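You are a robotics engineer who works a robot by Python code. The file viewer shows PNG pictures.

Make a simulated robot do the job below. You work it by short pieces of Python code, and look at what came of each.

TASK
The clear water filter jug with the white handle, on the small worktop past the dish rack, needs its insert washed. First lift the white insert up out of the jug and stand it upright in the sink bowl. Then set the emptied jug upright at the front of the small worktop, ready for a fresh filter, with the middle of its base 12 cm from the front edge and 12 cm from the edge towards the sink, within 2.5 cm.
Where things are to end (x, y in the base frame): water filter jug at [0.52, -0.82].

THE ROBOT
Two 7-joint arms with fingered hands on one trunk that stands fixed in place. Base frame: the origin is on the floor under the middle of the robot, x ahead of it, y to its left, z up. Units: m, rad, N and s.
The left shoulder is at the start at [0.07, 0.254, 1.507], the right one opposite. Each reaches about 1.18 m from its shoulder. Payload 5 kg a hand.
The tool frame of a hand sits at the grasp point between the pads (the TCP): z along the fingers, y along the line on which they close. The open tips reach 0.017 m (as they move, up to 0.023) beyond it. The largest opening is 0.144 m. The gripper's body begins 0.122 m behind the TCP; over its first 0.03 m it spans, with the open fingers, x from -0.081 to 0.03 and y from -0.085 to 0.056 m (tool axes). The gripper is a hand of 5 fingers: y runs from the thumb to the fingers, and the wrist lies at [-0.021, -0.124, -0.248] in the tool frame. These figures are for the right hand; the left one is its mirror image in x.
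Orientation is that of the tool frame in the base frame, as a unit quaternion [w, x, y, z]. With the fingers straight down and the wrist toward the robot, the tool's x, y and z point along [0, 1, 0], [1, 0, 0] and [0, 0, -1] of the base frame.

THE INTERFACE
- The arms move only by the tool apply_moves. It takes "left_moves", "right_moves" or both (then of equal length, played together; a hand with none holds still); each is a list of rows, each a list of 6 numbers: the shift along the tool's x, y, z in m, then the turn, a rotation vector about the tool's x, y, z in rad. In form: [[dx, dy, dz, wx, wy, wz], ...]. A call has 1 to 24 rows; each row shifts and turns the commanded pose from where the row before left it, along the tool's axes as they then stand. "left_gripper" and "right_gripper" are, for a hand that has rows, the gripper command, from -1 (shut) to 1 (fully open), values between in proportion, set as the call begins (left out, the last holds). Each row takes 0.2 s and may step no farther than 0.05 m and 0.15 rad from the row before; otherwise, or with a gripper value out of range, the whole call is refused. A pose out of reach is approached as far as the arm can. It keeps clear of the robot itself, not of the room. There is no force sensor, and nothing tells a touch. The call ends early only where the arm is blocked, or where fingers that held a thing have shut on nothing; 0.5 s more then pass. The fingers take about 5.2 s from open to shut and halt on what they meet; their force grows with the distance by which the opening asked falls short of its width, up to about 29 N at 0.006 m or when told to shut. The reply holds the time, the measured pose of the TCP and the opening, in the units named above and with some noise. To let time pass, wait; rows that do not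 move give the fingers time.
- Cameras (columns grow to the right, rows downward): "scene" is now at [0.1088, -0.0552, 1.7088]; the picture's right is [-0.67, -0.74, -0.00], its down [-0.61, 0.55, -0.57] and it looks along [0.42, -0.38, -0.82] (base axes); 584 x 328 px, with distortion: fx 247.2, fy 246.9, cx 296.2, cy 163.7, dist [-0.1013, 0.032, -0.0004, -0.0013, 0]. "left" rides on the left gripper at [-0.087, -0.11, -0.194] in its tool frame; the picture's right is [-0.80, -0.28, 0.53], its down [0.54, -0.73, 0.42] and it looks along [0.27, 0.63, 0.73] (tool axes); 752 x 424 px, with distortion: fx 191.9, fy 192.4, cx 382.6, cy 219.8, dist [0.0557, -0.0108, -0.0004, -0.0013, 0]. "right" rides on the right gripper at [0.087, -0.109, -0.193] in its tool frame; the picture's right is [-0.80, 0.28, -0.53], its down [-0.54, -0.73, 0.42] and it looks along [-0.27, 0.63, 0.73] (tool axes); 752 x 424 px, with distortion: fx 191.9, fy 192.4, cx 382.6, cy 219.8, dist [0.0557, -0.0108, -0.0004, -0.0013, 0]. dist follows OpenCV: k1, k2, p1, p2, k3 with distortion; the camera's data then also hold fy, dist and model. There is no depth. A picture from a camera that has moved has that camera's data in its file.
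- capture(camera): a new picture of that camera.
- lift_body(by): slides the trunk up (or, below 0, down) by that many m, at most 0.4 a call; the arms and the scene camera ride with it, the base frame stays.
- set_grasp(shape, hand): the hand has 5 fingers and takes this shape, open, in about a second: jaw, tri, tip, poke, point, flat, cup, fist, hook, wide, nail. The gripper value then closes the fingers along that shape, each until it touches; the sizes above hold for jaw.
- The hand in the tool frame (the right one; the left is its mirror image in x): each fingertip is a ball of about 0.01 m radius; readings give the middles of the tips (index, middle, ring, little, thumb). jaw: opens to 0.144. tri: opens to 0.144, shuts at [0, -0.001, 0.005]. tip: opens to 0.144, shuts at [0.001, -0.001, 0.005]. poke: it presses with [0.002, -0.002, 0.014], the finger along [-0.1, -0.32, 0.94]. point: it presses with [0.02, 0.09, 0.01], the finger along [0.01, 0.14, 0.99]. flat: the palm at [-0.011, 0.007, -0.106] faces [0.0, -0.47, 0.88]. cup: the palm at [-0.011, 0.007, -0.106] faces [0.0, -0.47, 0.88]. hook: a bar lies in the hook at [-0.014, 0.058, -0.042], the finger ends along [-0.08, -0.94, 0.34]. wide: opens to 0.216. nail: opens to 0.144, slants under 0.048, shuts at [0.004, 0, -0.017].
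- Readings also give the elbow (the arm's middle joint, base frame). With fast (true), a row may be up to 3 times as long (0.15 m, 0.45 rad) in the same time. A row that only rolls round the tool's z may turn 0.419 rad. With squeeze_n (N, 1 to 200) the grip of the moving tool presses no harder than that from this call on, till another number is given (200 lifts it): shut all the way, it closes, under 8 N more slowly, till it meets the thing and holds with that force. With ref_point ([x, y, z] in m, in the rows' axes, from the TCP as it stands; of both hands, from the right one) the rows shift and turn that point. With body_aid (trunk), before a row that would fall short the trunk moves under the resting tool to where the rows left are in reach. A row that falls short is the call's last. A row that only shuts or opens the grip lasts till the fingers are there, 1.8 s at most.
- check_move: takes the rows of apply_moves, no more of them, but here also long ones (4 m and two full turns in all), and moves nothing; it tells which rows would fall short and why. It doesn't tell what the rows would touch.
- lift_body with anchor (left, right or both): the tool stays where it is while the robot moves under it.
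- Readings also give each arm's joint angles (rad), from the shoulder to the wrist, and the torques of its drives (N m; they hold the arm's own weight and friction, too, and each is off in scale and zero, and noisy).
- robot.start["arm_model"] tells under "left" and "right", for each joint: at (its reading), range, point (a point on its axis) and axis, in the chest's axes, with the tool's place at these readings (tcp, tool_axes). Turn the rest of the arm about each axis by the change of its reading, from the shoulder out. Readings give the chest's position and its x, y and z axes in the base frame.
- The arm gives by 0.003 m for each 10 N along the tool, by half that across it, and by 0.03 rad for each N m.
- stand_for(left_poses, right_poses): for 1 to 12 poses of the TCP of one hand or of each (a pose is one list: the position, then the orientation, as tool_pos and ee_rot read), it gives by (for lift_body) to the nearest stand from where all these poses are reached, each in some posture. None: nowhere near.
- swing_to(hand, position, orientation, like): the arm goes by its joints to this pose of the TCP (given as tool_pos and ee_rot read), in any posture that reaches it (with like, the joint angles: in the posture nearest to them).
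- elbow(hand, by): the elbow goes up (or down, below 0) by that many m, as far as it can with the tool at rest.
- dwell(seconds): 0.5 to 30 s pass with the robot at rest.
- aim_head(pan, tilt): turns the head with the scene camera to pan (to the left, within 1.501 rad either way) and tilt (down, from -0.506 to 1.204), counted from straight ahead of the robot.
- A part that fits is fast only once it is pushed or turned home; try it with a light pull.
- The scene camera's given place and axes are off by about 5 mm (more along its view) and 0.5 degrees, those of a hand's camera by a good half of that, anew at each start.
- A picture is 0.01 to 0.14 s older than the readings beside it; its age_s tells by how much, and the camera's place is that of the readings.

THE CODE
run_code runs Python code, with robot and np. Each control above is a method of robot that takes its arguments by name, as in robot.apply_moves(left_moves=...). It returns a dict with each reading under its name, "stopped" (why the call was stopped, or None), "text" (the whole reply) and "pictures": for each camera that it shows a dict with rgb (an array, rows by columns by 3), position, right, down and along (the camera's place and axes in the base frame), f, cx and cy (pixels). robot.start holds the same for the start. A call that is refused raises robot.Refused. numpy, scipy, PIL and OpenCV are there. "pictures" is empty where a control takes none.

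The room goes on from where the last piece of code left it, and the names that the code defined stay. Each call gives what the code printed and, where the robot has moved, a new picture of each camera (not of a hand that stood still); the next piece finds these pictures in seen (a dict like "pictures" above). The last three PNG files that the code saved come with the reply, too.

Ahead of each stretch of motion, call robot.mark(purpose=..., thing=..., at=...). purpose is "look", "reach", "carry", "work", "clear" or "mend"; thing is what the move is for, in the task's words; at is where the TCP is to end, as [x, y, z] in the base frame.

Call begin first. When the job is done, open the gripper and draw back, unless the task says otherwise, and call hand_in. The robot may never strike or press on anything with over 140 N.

Request:
begin()

```text
The code runs in /workdir/runs/start0.
time_s: 0.0
left_tool_pos: [0.5965, -0.0861, 1.1713]
left_ee_rot: [-0.001, 0.707, 0.707, 0.0]
left_grip_width: 0.1434
left_shape: jaw
left_fingertips: [[-0.0091, 0.0814, 0.0048], [0.0159, 0.0821, 0.0057], [0.0396, 0.0836, 0.0006], [0.0612, 0.0798, -0.0259], [-0.0001, -0.0841, 0.0023]]
left_joint angles: [0.478, -0.086, -0.745, 2.086, -0.194, -2.011, 0.649]
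left_joint torques: [26.74, -12.3, 7.27, 16.11, -1.35, 1.87, -0.18]
left_elbow: [0.3068, 0.1865, 1.1099]
right_tool_pos: [0.2348, -0.7486, 1.1596]
right_ee_rot: [0.0, 0.708, 0.706, 0.0]
right_grip_width: 0.1439
right_shape: jaw
right_fingertips: [[0.0096, 0.0813, 0.0053], [-0.0153, 0.0822, 0.0058], [-0.0391, 0.0832, -0.0006], [-0.0612, 0.08, -0.026], [0.001, -0.0828, 0.0027]]
right_joint angles: [-0.604, 0.496, 1.374, 2.066, 1.302, -1.667, -0.565]
right_joint torques: [-10.94, 31.44, 11.3, 14.33, 1.51, 2.77, 0.2]
right_elbow: [-0.1487, -0.5068, 1.1772]
trunk travel left (down, up): [-0.604, 0.336]
chest position: [0.0033, -0.0044, 1.5057]
chest axes: [[1.0, -0.0004, -0.0024], [0.0004, 1.0, 0.0031], [0.0024, -0.0031, 1.0]]
head pan, tilt: [-0.738, 0.96]
at 0 s; pictures: scene, right, left
```

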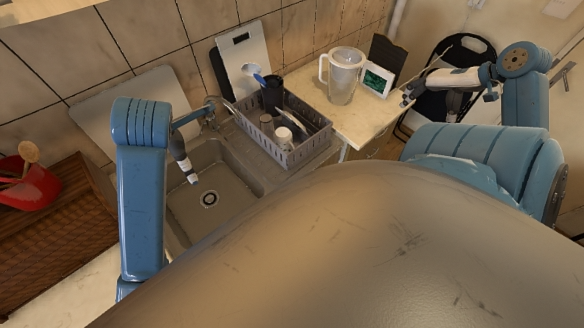

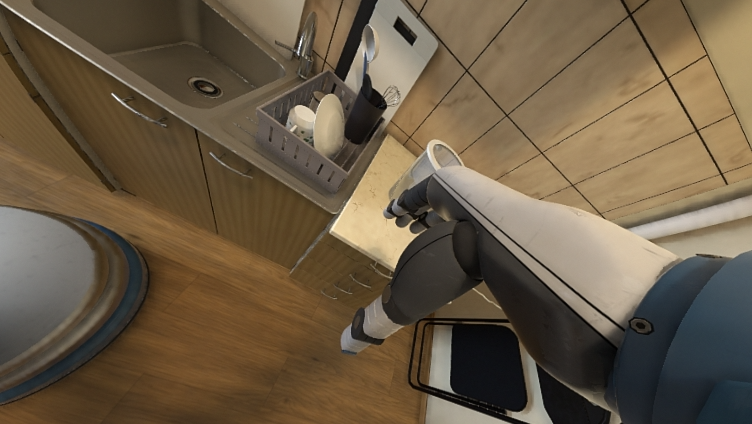

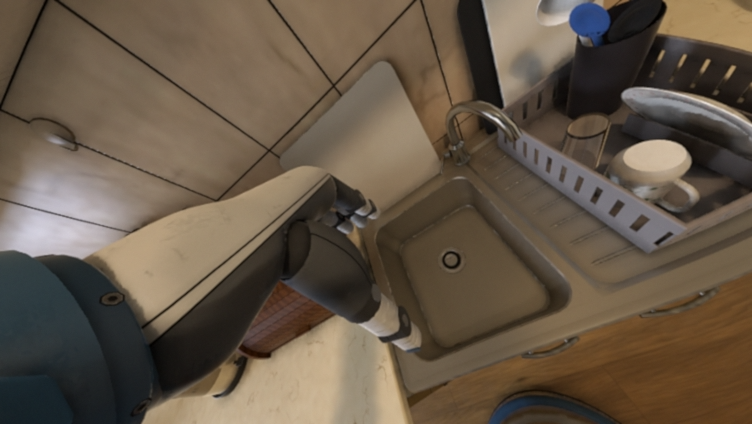

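```python
import numpy as np, cv2
from PIL import Image
S=robot.start
print(S.keys())
for k,p in S['pictures'].items():
    print(k,{a:(b if a!='rgb' else b.shape) for a,b in p.items()})
print(S['arm_model'])
def crop(p,box,sc,name):
    im=Image.fromarray(p['rgb'] if isinstance(p,dict) else p).crop(box)
    im=im.resize((im.width*sc,im.height*sc),Image.BICUBIC); im.save(name)
crop(S['pictures']['scene'],(280,20,440,170),6,'a.png')
crop(S['pictures']['right'],(320,110,520,300),5,'b.png')
```

```text
dict_keys(['stopped', 'text', 'time_s', 'left_tool_pos', 'left_ee_rot', 'left_grip_width', 'left_shape', 'left_fingertips', 'left_joint angles', 'left_joint torques', 'left_elbow', 'right_tool_pos', 'right_ee_rot', 'right_grip_width', 'right_shape', 'right_fingertips', 'right_joint angles', 'right_joint torques', 'right_elbow', 'trunk travel left (down, up)', 'chest position', 'chest axes', 'head pan, tilt', 'pictures', 'arm_model'])
scene {'position': array([ 0.1088, -0.0552,  1.7088]), 'right': array([-6.735e-01, -7.392e-01, -7.000e-04]), 'down': array([-0.6066,  0.5533, -0.5708]), 'along': array([ 0.4223, -0.384 , -0.8211]), 'f': 247.2, 'cx': 296.2, 'cy': 163.7, 'fy': 246.9, 'dist': array([-0.1013,  0.032 , -0.0004, -0.0013,  0.    ]), 'model': 'radial', 'age_s': 0.12, 'rgb': (328, 584, 3)}
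right {'position': array([ 0.1261, -0.6614,  1.3541]), 'right': array([ 0.2834, -0.7976,  0.5324]), 'down': array([-0.7257, -0.5413, -0.4247]), 'along': array([ 0.6269, -0.266 , -0.7322]), 'f': 191.9, 'cx': 382.6, 'cy': 219.8, 'fy': 192.4, 'dist': array([ 0.0557, -0.0108, -0.0004, -0.0013,  0.    ]), 'model': 'radial', 'age_s': 0.122, 'rgb': (424, 752, 3)}
left {'position': array([ 0.488 , -0.1745,  1.365 ]), 'right': array([-0.2862, -0.7953, -0.5344]), 'down': array([-0.7261,  0.544 , -0.4206]), 'along': array([ 0.6252,  0.2677, -0.7332]), 'f': 191.9, 'cx': 382.6, 'cy': 219.8, 'fy': 192.4, 'dist': array([ 0.0557, -0.0108, -0.0004, -0.0013,  0.    ]), 'model': 'radial', 'age_s': 0.133, 'rgb': (424, 752, 3)}
{'left': {'at': [0.47892, -0.08622, -0.74595, 2.08584, -0.19443, -2.01114, 0.64979], 'range': [[-1.15192, 2.96706], [-0.40143, 2.56563], [-2.56563, 2.56563], [0.03491, 2.51327], [-2.86234, 2.86234], [-2.00713, 2.00713], [-3.00197, 3.00197]], 'point': [[0.0665, 0.1763, 0.0], [0.0665, 0.2584, -0.0002], [0.1312, 0.2459, -0.1242], [0.3043, 0.1931, -0.3995], [0.3728, 0.1035, -0.3122], [0.4656, -0.0562, -0.0838], [0.4988, -0.0564, -0.1276]], 'axis': [[0.0, -1.0, 0.0031], [0.8864, 0.0014, 0.463], [-0.4613, 0.0888, 0.8828], [-0.6309, -0.7325, -0.2559], [-0.3157, 0.5437, -0.7777], [-0.4821, -0.7978, -0.362], [-0.6047, 0.004, 0.7964]], 'slides': [False, False, False, False, False, False, False], 'tcp': [0.5908, -0.0787, -0.3314], 'tool_axes': [[0.0003, 1.0, -0.0048], [1.0, -0.0003, 0.0036], [0.0036, -0.0048, -1.0]]}, 'right': {'at': [-0.60301, 0.4962, 1.37288, 2.06682, 1.30236, -1.66731, -0.56496], 'range': [[-1.15192, 2.96706], [-0.40143, 2.56563], [-2.56563, 2.56563], [0.03491, 2.51327], [-2.86234, 2.86234], [-2.00713, 2.00713], [-3.00197, 3.00197]], 'point': [[0.0665, -0.167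, 0.0011], [0.0665, -0.2491, 0.0014], [-0.0033, -0.3162, -0.1003], [-0.1512, -0.5032, -0.3277], [-0.0749, -0.6057, -0.2642], [0.1046, -0.7614, -0.0915], [0.1379, -0.7616, -0.1353]], 'axis': [[0.0, -1.0, 0.0031], [-0.8249, 0.0018, 0.5652], [-0.497, -0.4784, -0.7239], [-0.7559, -0.1709, 0.632], [0.6113, -0.5299, 0.5878], [-0.4265, -0.8462, -0.3194], [0.6047, -0.0041, -0.7965]], 'slides': [False, False, False, False, False, False, False], 'tcp': [0.2298, -0.7413, -0.3394], 'tool_axes': [[0.0001, 1.0, -0.0051], [1.0, -0.0001, 0.0036], [0.0036, -0.0051, -1.0]]}}
at 0 s; pictures: a.png, b.png
```

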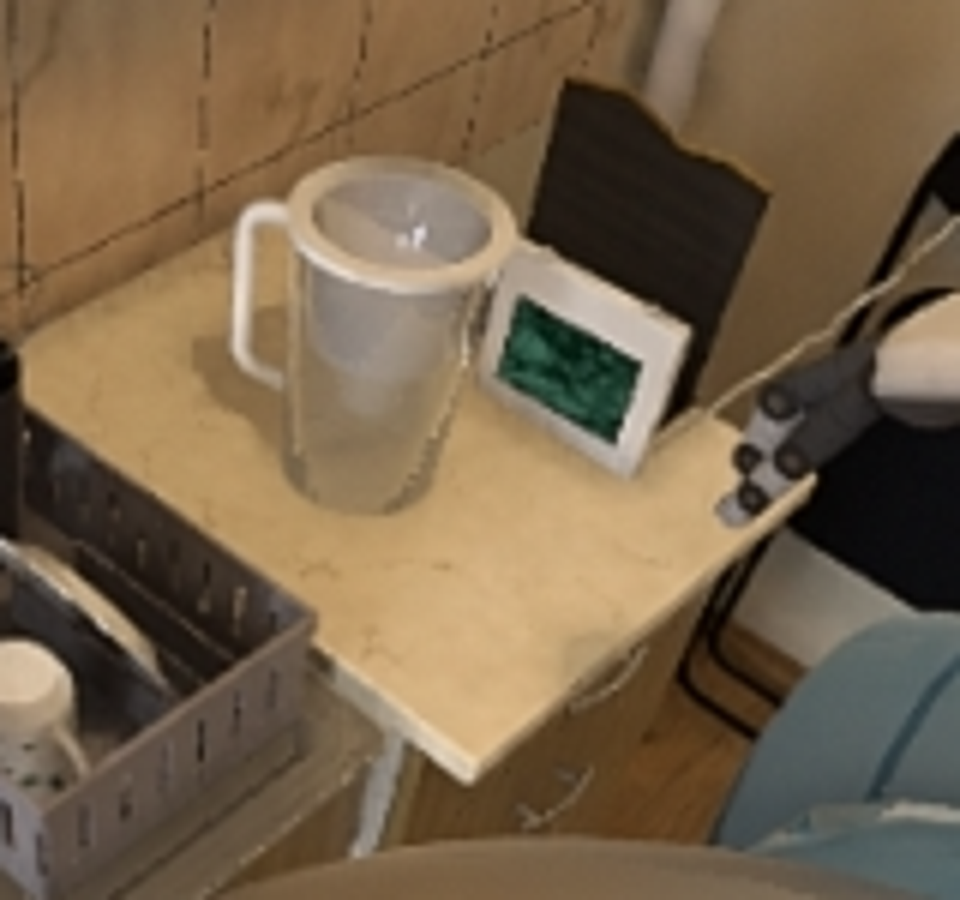

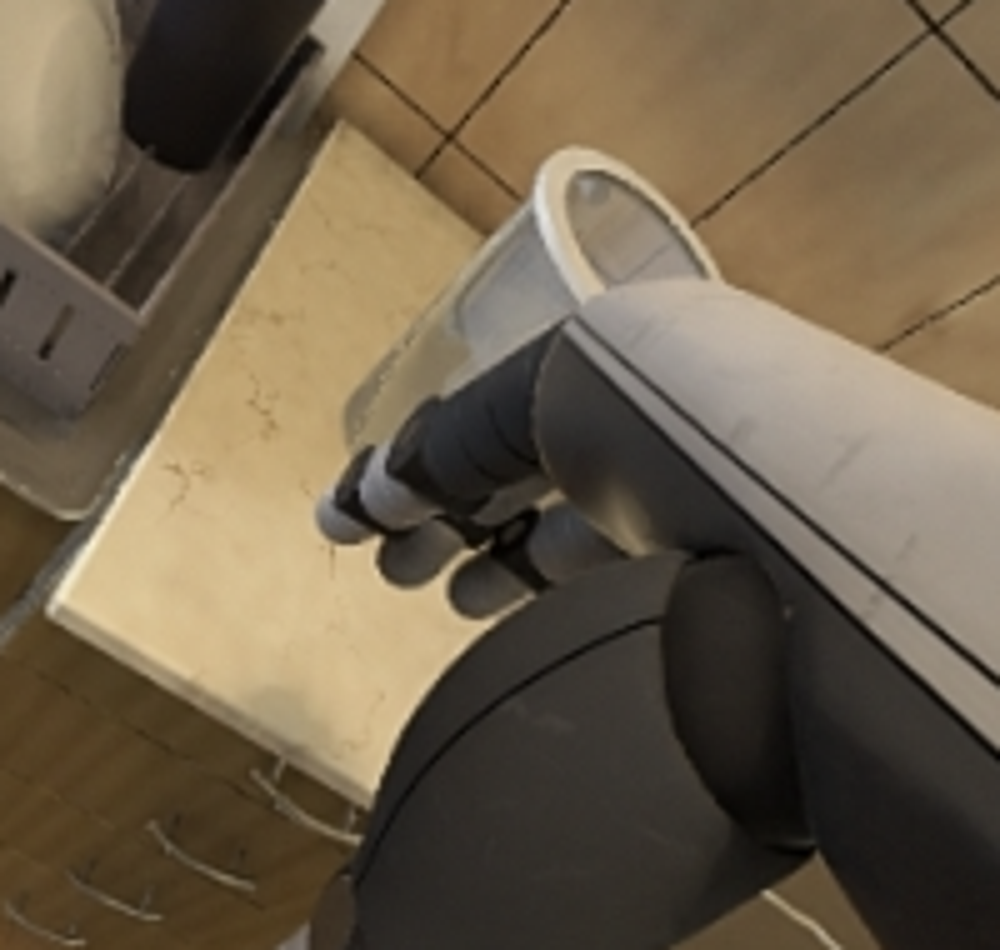

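```python
from scipy.spatial.transform import Rotation as Rot
from scipy.optimize import least_squares
def Kd(p): return np.array([[p['f'],0,p['cx']],[0,p.get('fy',p['f']),p['cy']],[0,0,1]]), np.array(p['dist'],float)
def Rc(p): return np.array([p['right'],p['down'],p['along']]).T
def ray(p,uv):
    K,d=Kd(p)
    n=cv2.undistortPointsIter(np.array([[uv]],float),K,d,None,None,(cv2.TERM_CRITERIA_COUNT|cv2.TERM_CRITERIA_EPS,100,1e-10))[0,0]
    v=Rc(p)@np.array([n[0],n[1],1]); return np.array(p['position']),v/np.linalg.norm(v)
def proj(p,X):
    X=np.atleast_2d(np.array(X,float)); K,d=Kd(p)
    c=(X-p['position'])@Rc(p)
    return cv2.projectPoints(c,np.zeros(3),np.zeros(3),K,d)[0][:,0]
def onz(p,uv,z):
    o,v=ray(p,uv); return o+v*(z-o[2])/v[2]
def tri(*obs):
    A=np.zeros((3,3));b=np.zeros(3);rs=[ray(p,uv) for p,uv in obs]
    for o,v in rs:
        M=np.eye(3)-np.outer(v,v);A+=M;b+=M@o
    X=np.linalg.solve(A,b)
    return X.round(4),[round(float(np.linalg.norm(np.cross(X-o,v))),4) for o,v in rs]
def uncrop(box,sc,xy): return ((xy[0]+.5)/sc-.5+box[0],(xy[1]+.5)/sc-.5+box[1])
def avg(cam,n=6):
    ps=[robot.capture(camera=cam)['pictures'][cam] for i in range(n)]
    p=dict(ps[-1]); p['rgb']=np.mean([q['rgb'] for q in ps],0).round().astype(np.uint8)
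    for k in ['position','right','down','along']: p[k]=np.mean([q[k] for q in ps],0)
    return p
s0=avg('scene');r0=avg('right');l0=avg('left')
A=lambda x,y:uncrop((280,20),6,(x,y)); B=lambda x,y:uncrop((320,110),5,(x,y))
print('corner',tri((s0,A(472,768)),(r0,B(50,603))))
print('back corner',tri((s0,A(20,345)),(r0,B(340,120))))
print('drain',tri((s0,(209.5,198.5)),(r0,(204.5,86.5)),(l0,(451,260))))
print('rim centre',tri((s0,A(402,222)),(r0,B(630,250))))
crop(s0,(310,35,380,115),12,'a.png')
crop(r0,(375,125,475,225),9,'b.png')
crop(s0,(150,80,300,260),6,'c.png')
```

```text
corner (array([ 0.4145, -0.7054,  0.8625]), [0.0092, 0.0092])
back corner (array([ 0.9253, -0.7086,  0.9337]), [0.0217, 0.0217])
drain (array([ 0.7348, -0.105 ,  0.7075]), [0.0105, 0.0068, 0.0059])
rim centre (array([ 0.6866, -0.8764,  1.1063]), [0.0064, 0.0064])
at 0 s; pictures: a.png, b.png, c.png
```

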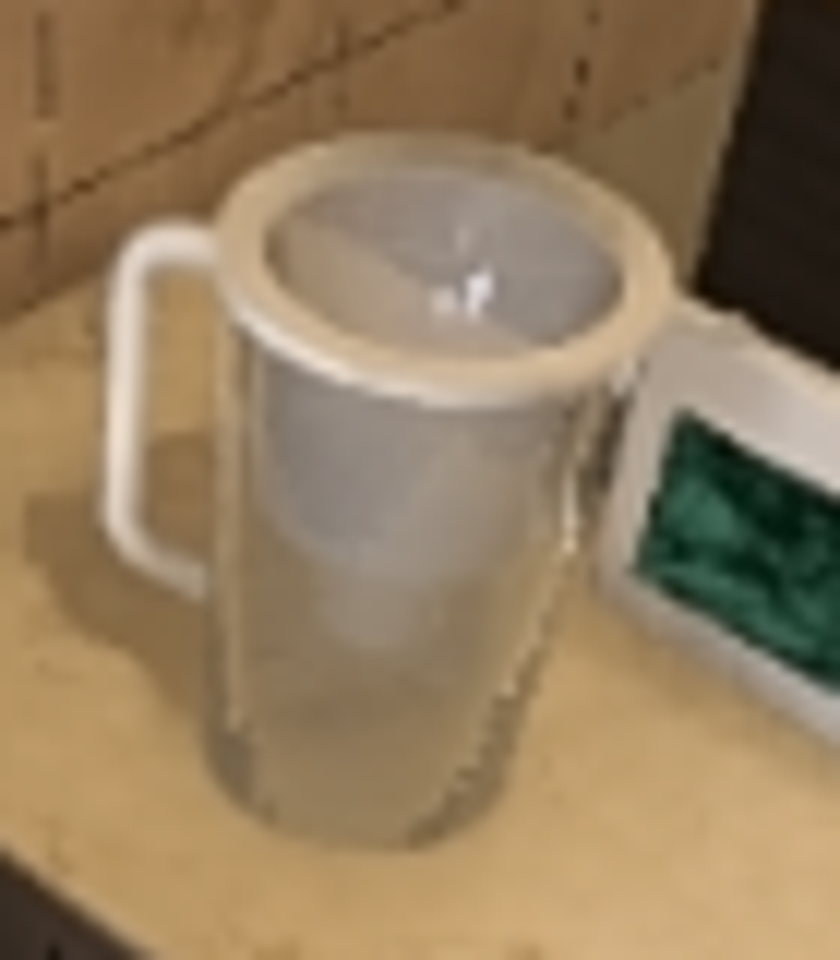

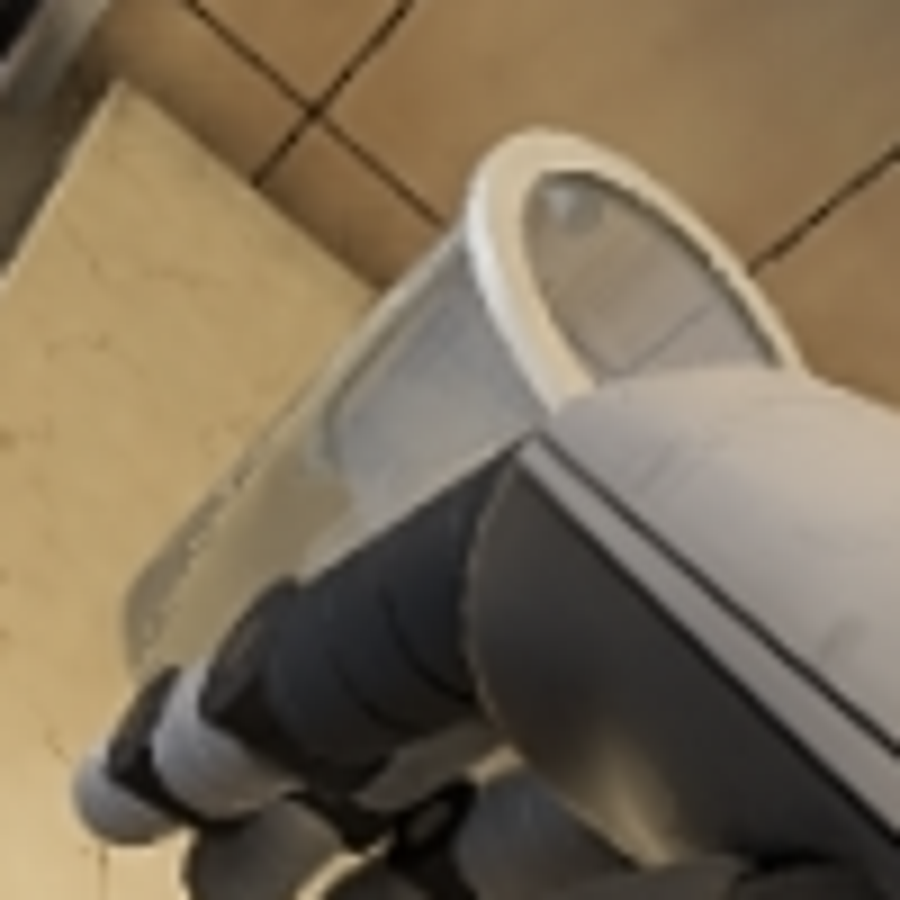

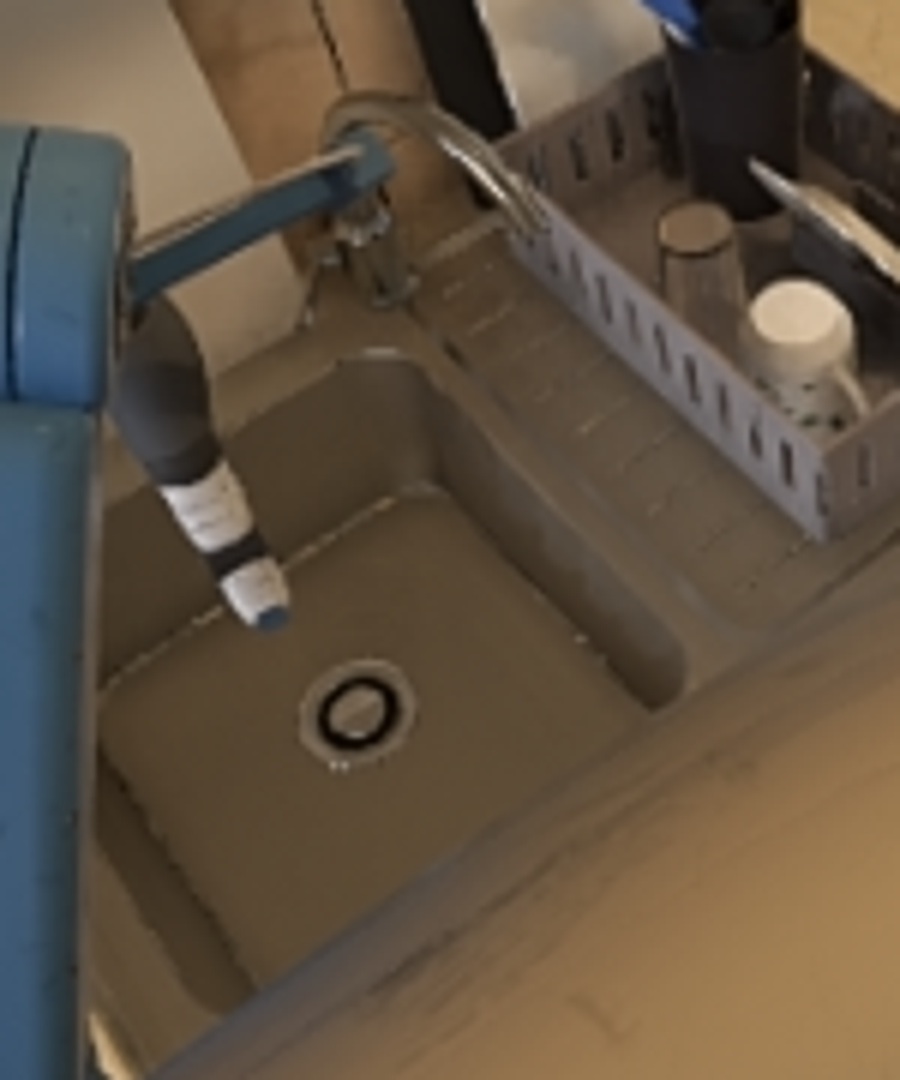

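```python
crop(s0,(190,0,430,190),6,'a.png')
crop(r0,(150,0,470,300),4,'b.png')
crop(l0,(350,0,752,400),3,'c.png')
```

```text
at 0 s; pictures: a.png, b.png, c.png
```

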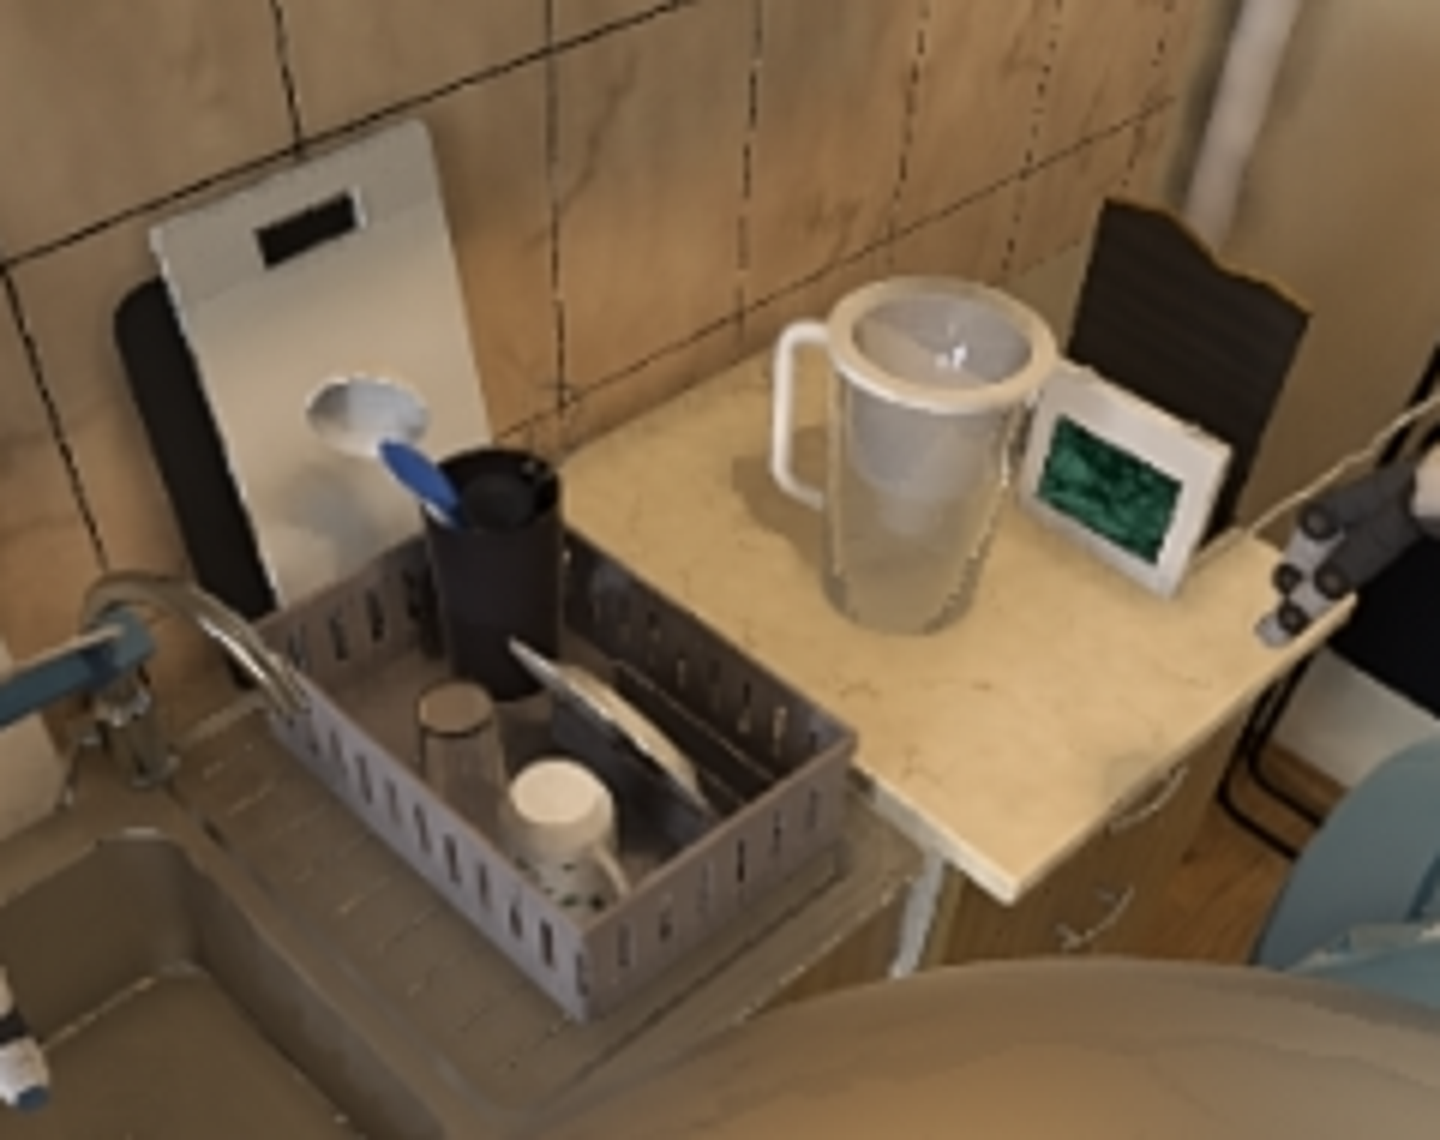

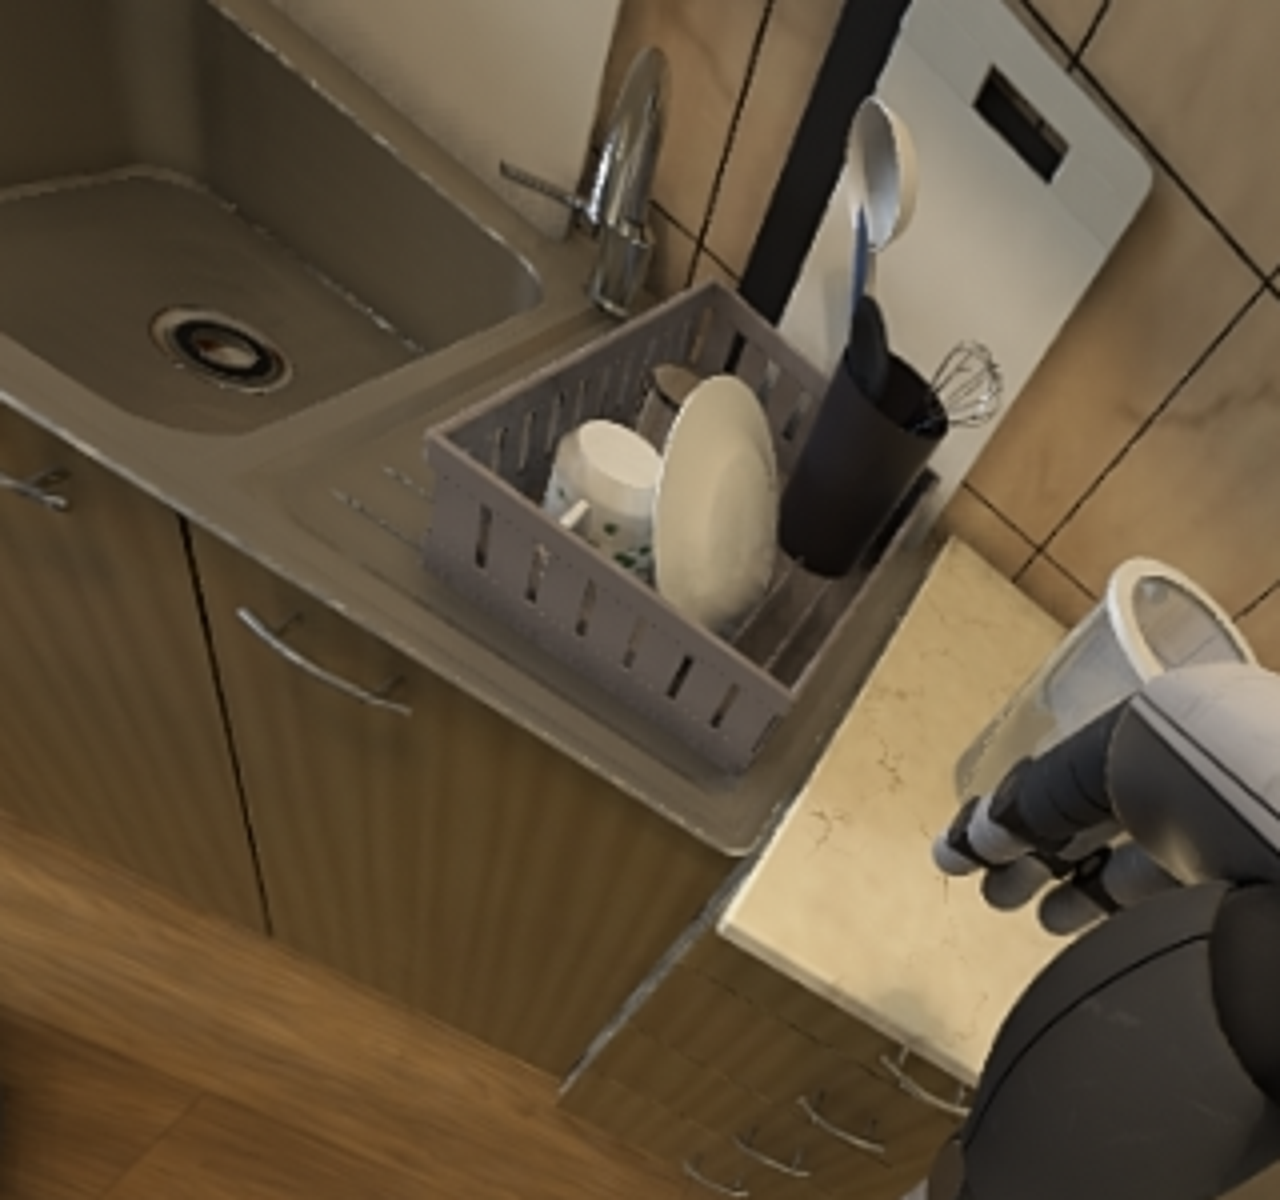

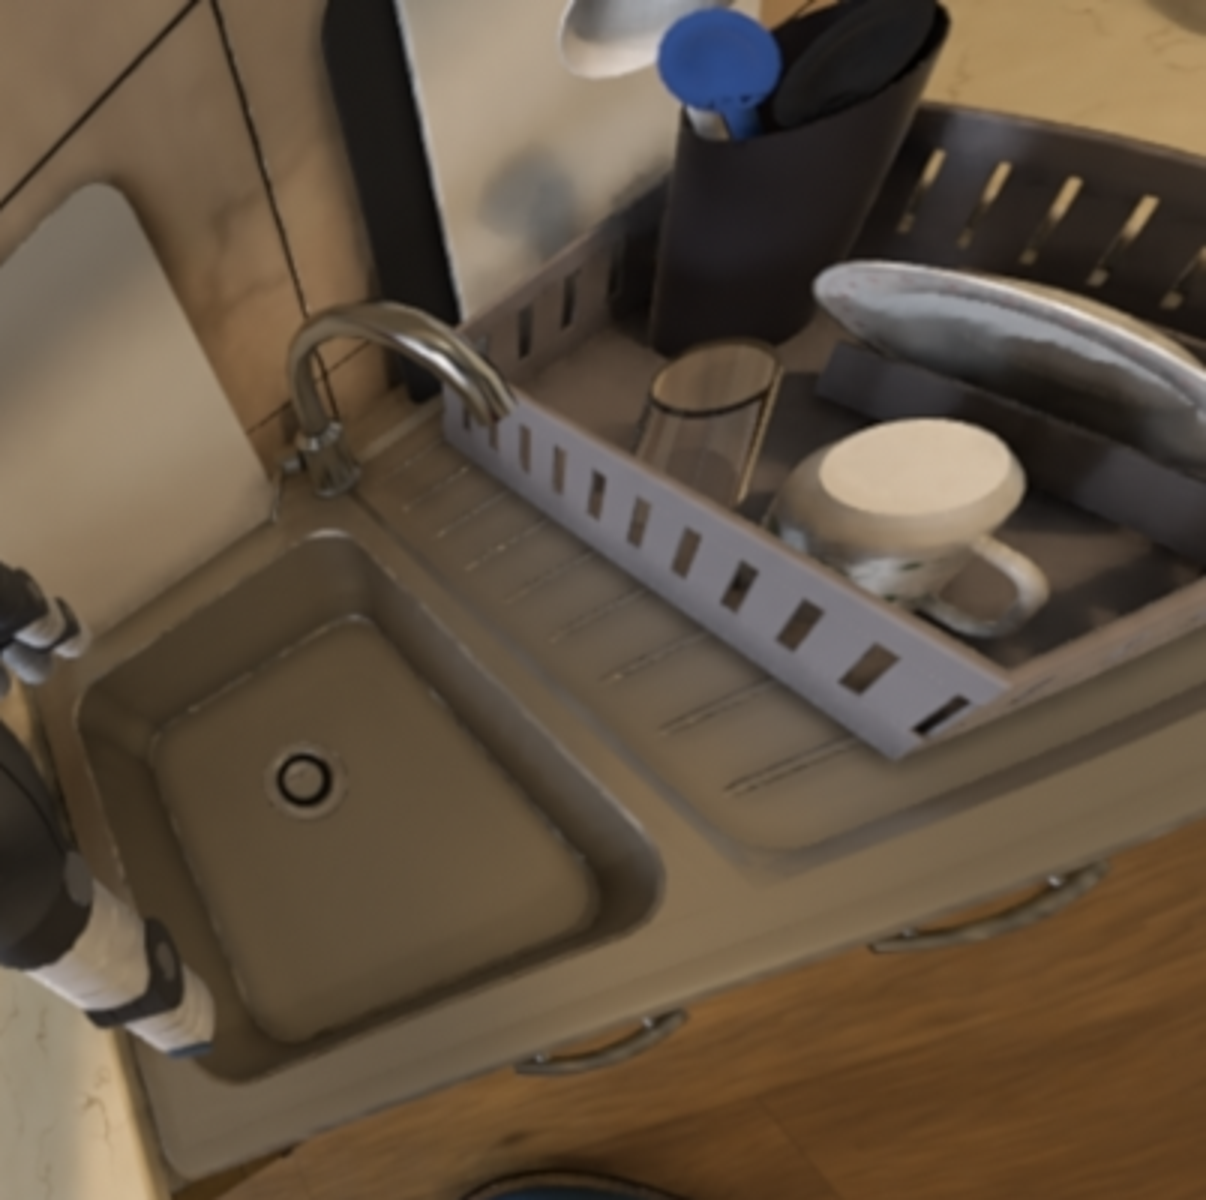

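```python
a=lambda x,y:uncrop((190,0),6,(x,y)); b=lambda x,y:uncrop((150,0),4,(x,y)); c=lambda x,y:uncrop((350,0),3,(x,y))
M={'wcorner':{'s':a(1012,888),'r':b(722,922)},
'rackFLt':{'s':a(583,933),'r':b(430,434),'l':c(1012,686)},
'rackFLb':{'s':a(586,1020),'r':b(428,568),'l':c(897,757)},
'rackFRt':{'s':a(855,742),'r':b(793,700)},
'mug':{'s':a(555,793),'r':b(620,453),'l':c(915,467)},
'glass':{'s':a(453,708),'l':c(715,378)},
'drain':{'s':uncrop((150,80),6,(358,712)),'r':b(222,349),'l':c(304,779)},
'sl1':{'s':a(255,232),'r':b(993,65)},'sl2':{'s':a(266,269),'r':b(974,105)},'sl4':{'s':a(362,228),'r':b(1049,184)},
't1':{'s':a(299,152),'r':b(1075,62)},'t2':{'s':a(549,49),'r':b(1269,284)},'t3':{'s':a(561,407),'r':b(1038,550)},
't0':{'r':b(700,243),'l':c(325,372)},
'crack':{'s':a(912,770),'r':b(822,825)},
'h1':{'r':b(240,612),'l':c(872,948)},'h2':{'r':b(410,712),'l':c(1108,868)},
}
cams0={'s':s0,'r':r0,'l':l0}
def adj(p,x):
    q=dict(p);R=Rc(p)@Rot.from_rotvec(x[3:]).as_matrix()
    q['position']=p['position']+Rc(p)@x[:3];q['right'],q['down'],q['along']=R.T;return q
names=list(M)
X0=np.array([tri(*[(cams0[k],uv) for k,uv in M[n].items()])[0] for n in names])
def res(x):
    cs={k:adj(cams0[k],x[6*i:6*i+6]) for i,k in enumerate('srl')}
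    X=x[18:].reshape(-1,3);r=[]
    for n,P in zip(names,X):
        for k,uv in M[n].items(): r+=list((proj(cs[k],P)[0]-uv)/0.6)
    sg=np.array([.004,.004,.007,.007,.007,.007]+[.0025]*3+[.004]*3+[.0025]*3+[.004]*3)
    r+=list(x[:18]/sg)
    ix=[names.index(t) for t in ['t0','t1','t2','t3']]
    r+=list((X[ix,0]-X[ix,0].mean())/.003)
    return np.array(r)
sol=least_squares(res,np.r_[np.zeros(18),X0.ravel()],loss='soft_l1')
cal={k:sol.x[6*i:6*i+6] for i,k in enumerate('srl')}
np.set_printoptions(suppress=True,precision=4,linewidth=160)
print(cal)
s1,r1,l1=[adj(cams0[k],cal[k]) for k in 'srl'];c1={'s':s1,'r':r1,'l':l1}
for n,P,P0 in zip(names,sol.x[18:].reshape(-1,3),X0): print(n,P,P0,tri(*[(c1[k],uv) for k,uv in M[n].items()])[1])
```

```text
{'s': array([ 0.0021,  0.0014, -0.001 , -0.0073,  0.0099,  0.0023]), 'r': array([ 0.0001, -0.0004,  0.0005,  0.0002,  0.0031,  0.0011]), 'l': array([-0.0004, -0.0002, -0.    , -0.0023, -0.001 , -0.0012])}
wcorner [ 0.4031 -0.7047  0.8705] [ 0.4155 -0.7065  0.8615] [0.0007, 0.0007]
rackFLt [ 0.5322 -0.4073  0.9614] [ 0.5356 -0.4045  0.9638] [0.0006, 0.0006, 0.0001]
rackFLb [ 0.535  -0.4095  0.8519] [ 0.5389 -0.4071  0.8552] [0.0009, 0.0003, 0.001]
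rackFRt [ 0.5324 -0.6604  0.9578] [ 0.5473 -0.6609  0.9482] [0.0019, 0.0019]
mug [ 0.6341 -0.4721  0.9583] [ 0.6376 -0.4693  0.9603] [0.0001, 0.0005, 0.0005]
glass [ 0.735  -0.466   0.9674] [ 0.7053 -0.4328  1.0192] [0.0003, 0.0003]
drain [ 0.7327 -0.1082  0.7051] [ 0.7374 -0.1053  0.7056] [0.001, 0.0009, 0.0016]
sl1 [ 0.9922 -0.5257  1.1924] [ 1.0138 -0.5224  1.1907] [0.0, 0.0]
sl2 [ 0.9879 -0.5263  1.1674] [ 1.0098 -0.5229  1.165 ] [0.0003, 0.0003]
sl4 [ 0.9838 -0.6053  1.1694] [ 1.0076 -0.6038  1.1664] [0.0004, 0.0004]
t1 [ 1.0026 -0.5761  1.228 ] [ 1.025  -0.5738  1.2265] [0.0009, 0.0009]
t2 [ 1.0034 -0.7993  1.2289] [ 1.0334 -0.804   1.226 ] [0.0007, 0.0007]
t3 [ 1.0025 -0.7947  0.9258] [ 1.0325 -0.799   0.9149] [0.0, 0.0]
t0 [ 1.0034 -0.3539  0.93  ] [ 0.9989 -0.3534  0.9318] [0.0005, 0.0005]
crack [ 0.5249 -0.7334  0.873 ] [ 0.5418 -0.7367  0.8624] [0.0022, 0.0022]
h1 [ 0.46   -0.344   0.7994] [ 0.4585 -0.3434  0.7992] [0.0009, 0.0009]
h2 [ 0.4591 -0.4514  0.7986] [ 0.4582 -0.4508  0.7992] [0.001, 0.001]
at 0 s; pictures: none, as the robot has not moved
```

```python
A2=lambda x,y:uncrop((310,35),12,(x,y)); B2=lambda x,y:uncrop((375,125),9,(x,y))
# inner edge of flange top, outer edge of flange top
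inn={'s':[(265,250),(300,195),(400,168),(500,180),(590,230),(624,290),(580,345),(490,360),(400,348),(310,310)],'r':[(520,225),(530,185),(565,171),(620,185),(700,250),(770,345),(540,300),(590,378)]}
out={'s':[(215,245),(260,172),(400,130),(520,143),(630,205),(675,290)],'r':[(470,200),(490,150),(545,127),(620,150),(720,240),(800,360)]}
def rr(x):
    r=[]
    for D,R in((inn,x[3]),(out,x[4])):
        for k,pts in D.items():
            for q in pts:
                P=onz(c1[k],(A2 if k=='s' else B2)(*q),x[2]); r.append(np.hypot(*(P[:2]-x[:2]))-R)
    return r
f=least_squares(rr,[.68,-.87,1.1,.05,.07]);print(f.x,np.round(f.fun,4))
cx,cy,zt,ri,ro=f.x
base=[onz(s1,A2(*q),0.87) for q in [(208,760),(240,808),(300,840),(380,852),(450,835),(500,785)]]
print(np.array(base))
g=least_squares(lambda x:[np.hypot(*(P[:2]-x[:2]))-x[2] for P in base],[.67,-.87,.06]);print(g.x,[np.hypot(*(P[:2]-f.x[:2])) for P in base])
def circ(c,r,n=60):
    t=np.linspace(0,2*np.pi,n);return np.c_[c[0]+r*np.cos(t),c[1]+r*np.sin(t),np.full(n,c[2])]
def overlay(p,box,sc,curves,name):
    im=np.array(Image.fromarray(p['rgb']).crop(box).resize(((box[2]-box[0])*sc,(box[3]-box[1])*sc),Image.BICUBIC))
    for i,C in enumerate(curves):
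        uv=(proj(p,C)-box[:2]+.5)*sc-.5
        col=[(255,0,0),(0,255,0),(0,128,255),(255,0,255),(0,255,255)][i%5]
        for u in uv:
            if np.abs(u).max()<1e4: cv2.circle(im,(int(round(u[0])),int(round(u[1]))),1 if len(uv)>10 else 3,col,-1)
    Image.fromarray(im).save(name)
cur=[circ([cx,cy,zt],ri),circ([cx,cy,zt],ro),circ([cx,cy,.87],.055),circ([cx,cy,zt-.1],.048),circ([cx,cy,zt-.16],.025)]
overlay(s1,(310,35,380,115),12,cur,'a.png');overlay(r1,(375,125,475,225),9,cur,'b.png')
for n,q,z in [('rim',(85,695),.85),('rim',(335,535),.85),('rim',(662,880),.85),('rim',(235,1080),.85),('rim',(500,690),.85),('rim',(430,1005),.85),('rim',(200,610),.85),('rim',(120,870),.85),('fl',(160,750),.703),('fl',(360,618),.703),('fl',(598,900),.703),('fl',(290,1042),.703)]:
    print(n,onz(l1,c(*q),z))
print('tap tip',tri((s1,a(293,715)),(r1,b(612,300)),(l1,c(497,412))))
print('tap top',tri((s1,a(150,572)),(r1,b(652,48)),(l1,c(385,305))))
print('ladle',tri((s1,a(365,375)),(r1,b(872,98))))
print('plate',tri((s1,a(590,690)),(r1,b(700,400))))
```

```text
[ 0.6695 -0.8784  1.112   0.0637  0.0846] [ 0.001  -0.0001 -0.0015 -0.0022 -0.0029  0.0011  0.0023 -0.0013 -0.0034 -0.0018  0.0016  0.0015  0.0006  0.0017  0.0005  0.0006  0.0018  0.0005 -0.0018
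 -0.0007  0.0042  0.0058 -0.0001 -0.0017  0.0021 -0.002  -0.0019  0.0016 -0.0013 -0.0041]
[[ 0.7169 -0.8404  0.87  ]
 [ 0.6873 -0.8283  0.87  ]
 [ 0.6573 -0.8324  0.87  ]
 [ 0.6302 -0.8519  0.87  ]
 [ 0.6174 -0.8818  0.87  ]
 [ 0.6235 -0.9219  0.87  ]]
[ 0.6799 -0.8919  0.0637] [np.float64(0.06078296266265021), np.float64(0.053210160620225315), np.float64(0.047573102837869065), np.float64(0.047383796573270645), np.float64(0.05212262992761619), np.float64(0.06332220248132853)]
rim [0.8937 0.0477 0.85  ]
rim [ 0.8861 -0.2762  0.85  ]
rim [ 0.5218 -0.278   0.85  ]
rim [0.5071 0.0355 0.85  ]
rim [ 0.669  -0.2875  0.85  ]
rim [ 0.5053 -0.1181  0.85  ]
rim [ 0.9034 -0.1203  0.85  ]
rim [0.688  0.0742 0.85  ]
fl [0.8604 0.0342 0.703 ]
fl [ 0.8734 -0.2637  0.703 ]
fl [ 0.5344 -0.2621  0.703 ]
fl [0.5228 0.0289 0.703 ]
tap tip (array([ 0.8041, -0.3821,  0.9594]), [0.0071, 0.0161, 0.0101])
tap top (array([ 0.8548, -0.3402,  1.0818]), [0.0111, 0.0006, 0.0108])
ladle (array([ 0.8297, -0.4943,  1.1675]), [0.0042, 0.0042])
plate (array([ 0.6368, -0.5084,  1.0288]), [0.0006, 0.0006])
at 0 s; pictures: a.png, b.png
```

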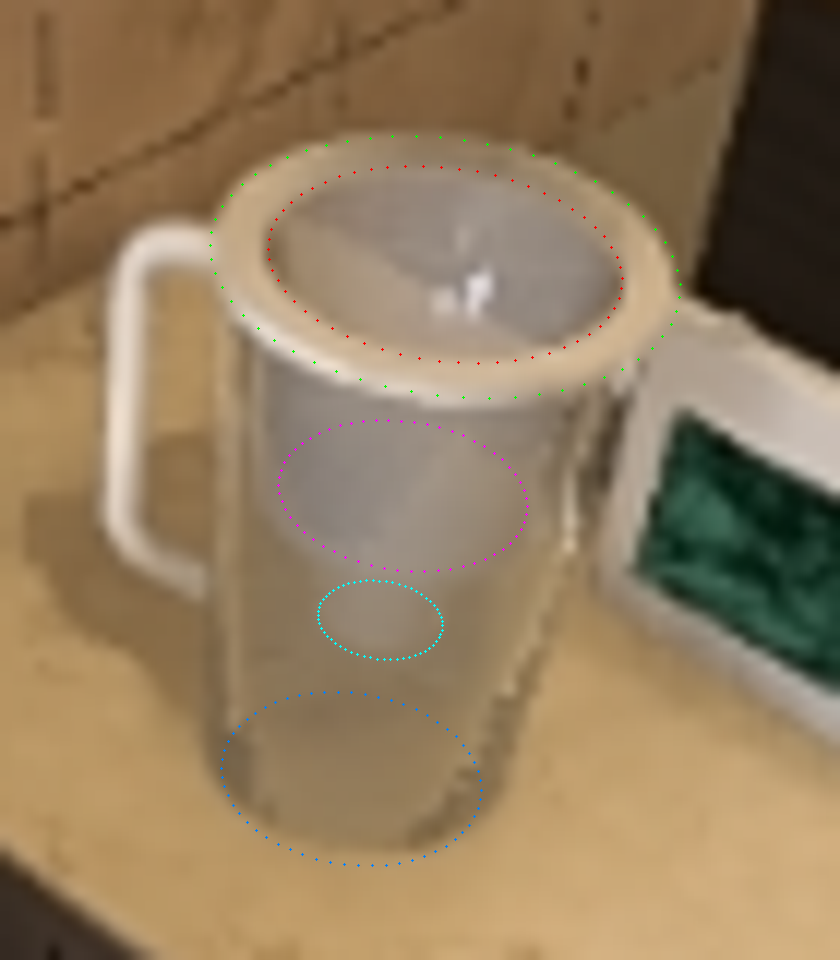

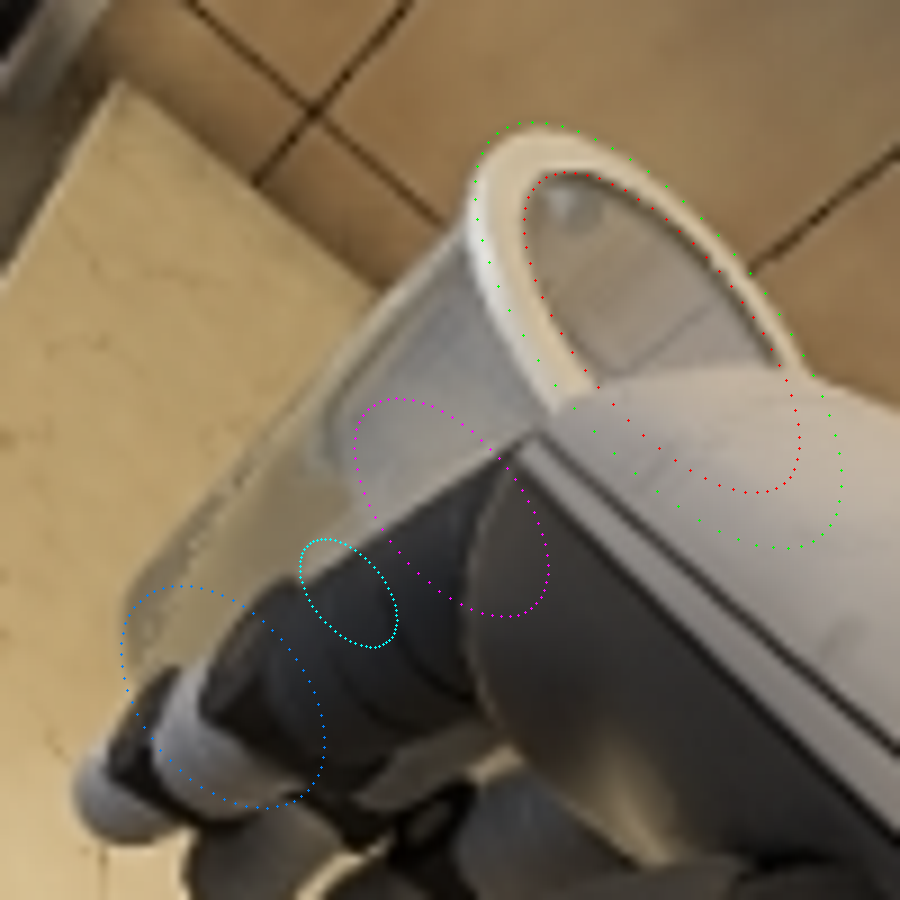

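```python
print('handle low corner',tri((s1,A2(122,540)),(r1,B2(328,430))))
o,v=ray(r1,B2(575,210))
for t in np.arange(.68,.76,.01): P=o+v*t; print(P,np.hypot(P[0]-cx,P[1]-cy),np.degrees(np.arctan2(P[1]-cy,P[0]-cx)))
print('frame',onz(s1,a(1020,500),.87),onz(s1,a(1172,598),.87),'corner R',onz(s1,a(1355,598),.87))
def Rdown(yaw):
    return Rot.from_euler('z',yaw,degrees=True)*Rot.from_matrix(np.array([[0,1,0],[1,0,0],[0,0,-1.]]).T)
def q_of(R): x,y,z,w=R.as_quat(); return [w,x,y,z]
def R_of(q): return Rot.from_quat([q[1],q[2],q[3],q[0]])
def rows_of(poses):
    out=[]
    for (p0,R0),(p1,R1) in zip(poses[:-1],poses[1:]):
        out.append([float(t) for t in np.r_[R0.inv().apply(np.array(p1)-np.array(p0)),(R0.inv()*R1).as_rotvec()]])
    return out
P0=(np.array(S['right_tool_pos']),R_of(S['right_ee_rot']))
way=[P0,([.672,-.882,1.18],Rdown(-40)),([.672,-.882,1.10],Rdown(-40)),([.672,-.882,1.29],Rdown(-40)),([.62,-.55,1.29],Rdown(-10)),([.63,-.14,1.15],Rdown(30)),([.63,-.14,.84],Rdown(30))]
print(robot.check_move(right_moves=rows_of(way))['text'])
print(robot.stand_for(right_poses=[list(map(float,list(p)+q_of(R))) for p,R in way[1:]])['text'])
```

```text
handle low corner (array([ 0.7947, -0.8618,  0.9254]), [0.0025, 0.0025])
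[ 0.7284 -0.8451  1.0957] 0.06764811844631312 29.45814730775425
[ 0.7372 -0.8478  1.0919] 0.07432573090521252 24.283524836392832
[ 0.7461 -0.8505  1.0881] 0.08150772448012412 19.99061782504703
[ 0.7549 -0.8532  1.0843] 0.08907217610077614 16.409447311402744
[ 0.7637 -0.8559  1.0805] 0.09692958521934185 13.39862935633193
[ 0.7726 -0.8586  1.0767] 0.10501421311577645 10.845208787746639
[ 0.7814 -0.8613  1.0729] 0.11327742030927393 8.66048350721746
[ 0.7903 -0.864   1.0691] 0.1216828314824576 6.77514759518637
frame [ 0.6821 -1.065   0.87  ] [ 0.5107 -1.0596  0.87  ] corner R [ 0.4026 -1.1855  0.87  ]
every row is in reach
right fingertips at the last pose, as now bent (base frame): [[0.693, -0.089, 0.838], [0.707, -0.11, 0.837], [0.719, -0.13, 0.843], [0.727, -0.15, 0.869], [0.556, -0.179, 0.84]]
by: 0.0
at 0 s; pictures: scene
```

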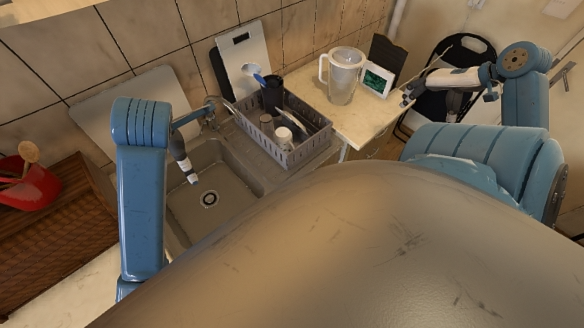

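```python
from scipy.interpolate import PchipInterpolator
from scipy.spatial.transform import Slerp
def state(n=4):
    rs=[robot.capture(camera='scene') for i in range(n)]
    d=dict(rs[-1])
    for h in('left','right'):
        d[h]=(np.mean([r[h+'_tool_pos'] for r in rs],0),Rot.concatenate([R_of(r[h+'_ee_rot']) for r in rs]).mean())
        d[h+'_tips']=np.mean([r[h+'_fingertips'] for r in rs],0)
        d[h+'_tq']=np.mean([r[h+'_joint torques'] for r in rs],0)
    return d
def path(way,step=.04,rot=.12,n=None,ramp=2):
    P=np.array([w[0] for w in way],float);Rs=Rot.concatenate([w[1] for w in way])
    d=[max(np.linalg.norm(P[i+1]-P[i])/step,(Rs[i].inv()*Rs[i+1]).magnitude()/rot,1e-3) for i in range(len(P)-1)]
    s=np.r_[0,np.cumsum(d)];fp=PchipInterpolator(s,P);fr=Slerp(s,Rs)
    if n is None: n=int(np.ceil(s[-1]))+ramp
    w=np.array([min(1,(i+1)/(ramp+1),(n-i)/(ramp+1)) for i in range(n)])
    t=np.clip(np.r_[0,np.cumsum(w)]/w.sum()*s[-1],0,s[-1])
    return [(fp(u),fr(u)) for u in t]
def show(r,h='right'):
    print('stopped',r['stopped'],'t',r['time_s'])
    for k in['tool_pos','ee_rot','grip_width','fingertips','joint angles','joint torques','elbow']: print(k,r[h+'_'+k])
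    print('chest',r['chest position'])
st=state()
rows=rows_of(path([st['right'],([.50,-.83,1.19],Rdown(-24)),([.665,-.875,1.17],Rdown(-40))]))
print(len(rows),robot.check_move(right_moves=rows)['text'])
robot.mark(purpose='reach',thing='white insert',at=[.672,-.882,1.10])
r=robot.set_grasp(shape='wide',hand='right')
r=robot.apply_moves(right_moves=rows,right_gripper=1);show(r)
```

```text
Traceback (most recent call last):
  File "code7", line 24, in <module>
    st=state()
  File "code7", line 8, in state
    d[h]=(np.mean([r[h+'_tool_pos'] for r in rs],0),Rot.concatenate([R_of(r[h+'_ee_rot']) for r in rs]).mean())
                   ~^^^^^^^^^^^^^^^
KeyError: 'left_tool_pos'
at 0 s; pictures: none, as the robot has not moved
```

```python
print(robot.capture(camera='scene').keys())
def pose(r,h='right'): return (np.array(r[h+'_tool_pos']),R_of(r[h+'_ee_rot']))
pa=path([pose(S),([.50,-.83,1.185],Rdown(-24)),([.665,-.875,1.17],Rdown(-40))])
rows=rows_of(pa)
ck=robot.check_move(right_moves=rows)['text'];print(len(rows),ck)
assert 'every row' in ck
robot.mark(purpose='reach',thing='white insert',at=[.672,-.882,1.10])
r=robot.set_grasp(shape='wide',hand='right')
r=robot.apply_moves(right_moves=rows,right_gripper=1);show(r)
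```

```text
dict_keys(['stopped', 'text', 'taken', 'pictures'])
14 every row is in reach
right fingertips at the last pose, as now bent (base frame): [[0.733, -0.918, 1.167], [0.718, -0.937, 1.166], [0.704, -0.956, 1.172], [0.687, -0.971, 1.198], [0.601, -0.819, 1.169]]
stopped None t 4.9
tool_pos [0.6651, -0.8737, 1.1739]
ee_rot [0.0, 0.906, 0.424, 0.0]
grip_width 0.216
fingertips [[0.0092, 0.1183, -0.025], [-0.0162, 0.1179, -0.024], [-0.0392, 0.1188, -0.0292], [-0.065, 0.1102, -0.054], [0.0003, -0.1201, -0.0234]]
joint angles [0.251, 1.07, 0.204, 1.396, 0.71, -1.307, 0.421]
joint torques [34.22, 48.95, 14.15, 15.18, -1.65, 3.02, 0.13]
elbow [0.1595, -0.667, 1.3027]
chest [0.005, -0.0061, 1.5056]
at 5 s; pictures: scene, right
```

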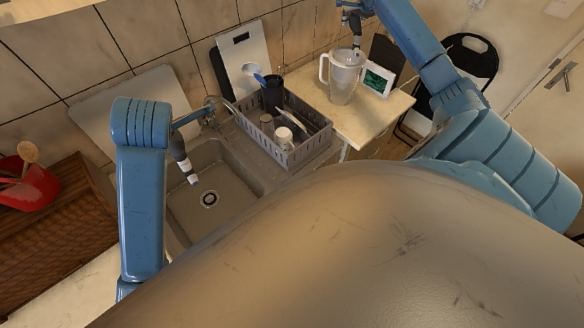

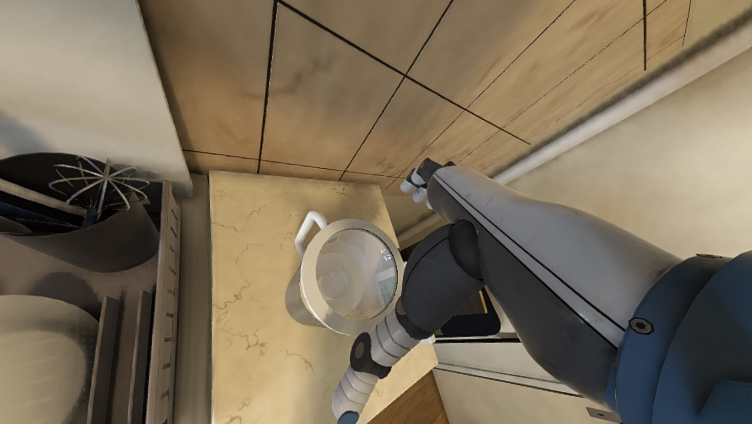

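```python
r2=adj(avg('right'),cal['r']);s2=adj(avg('scene'),cal['s'])
overlay(r2,(275,195,425,345),7,cur,'a.png');crop(r2,(275,195,425,345),7,'b.png');crop(s2,(305,0,405,115),9,'c.png')
print(r2['position'])
```

```text
[ 0.6372 -0.7369  1.3657]
at 5 s; pictures: a.png, b.png, c.png
```

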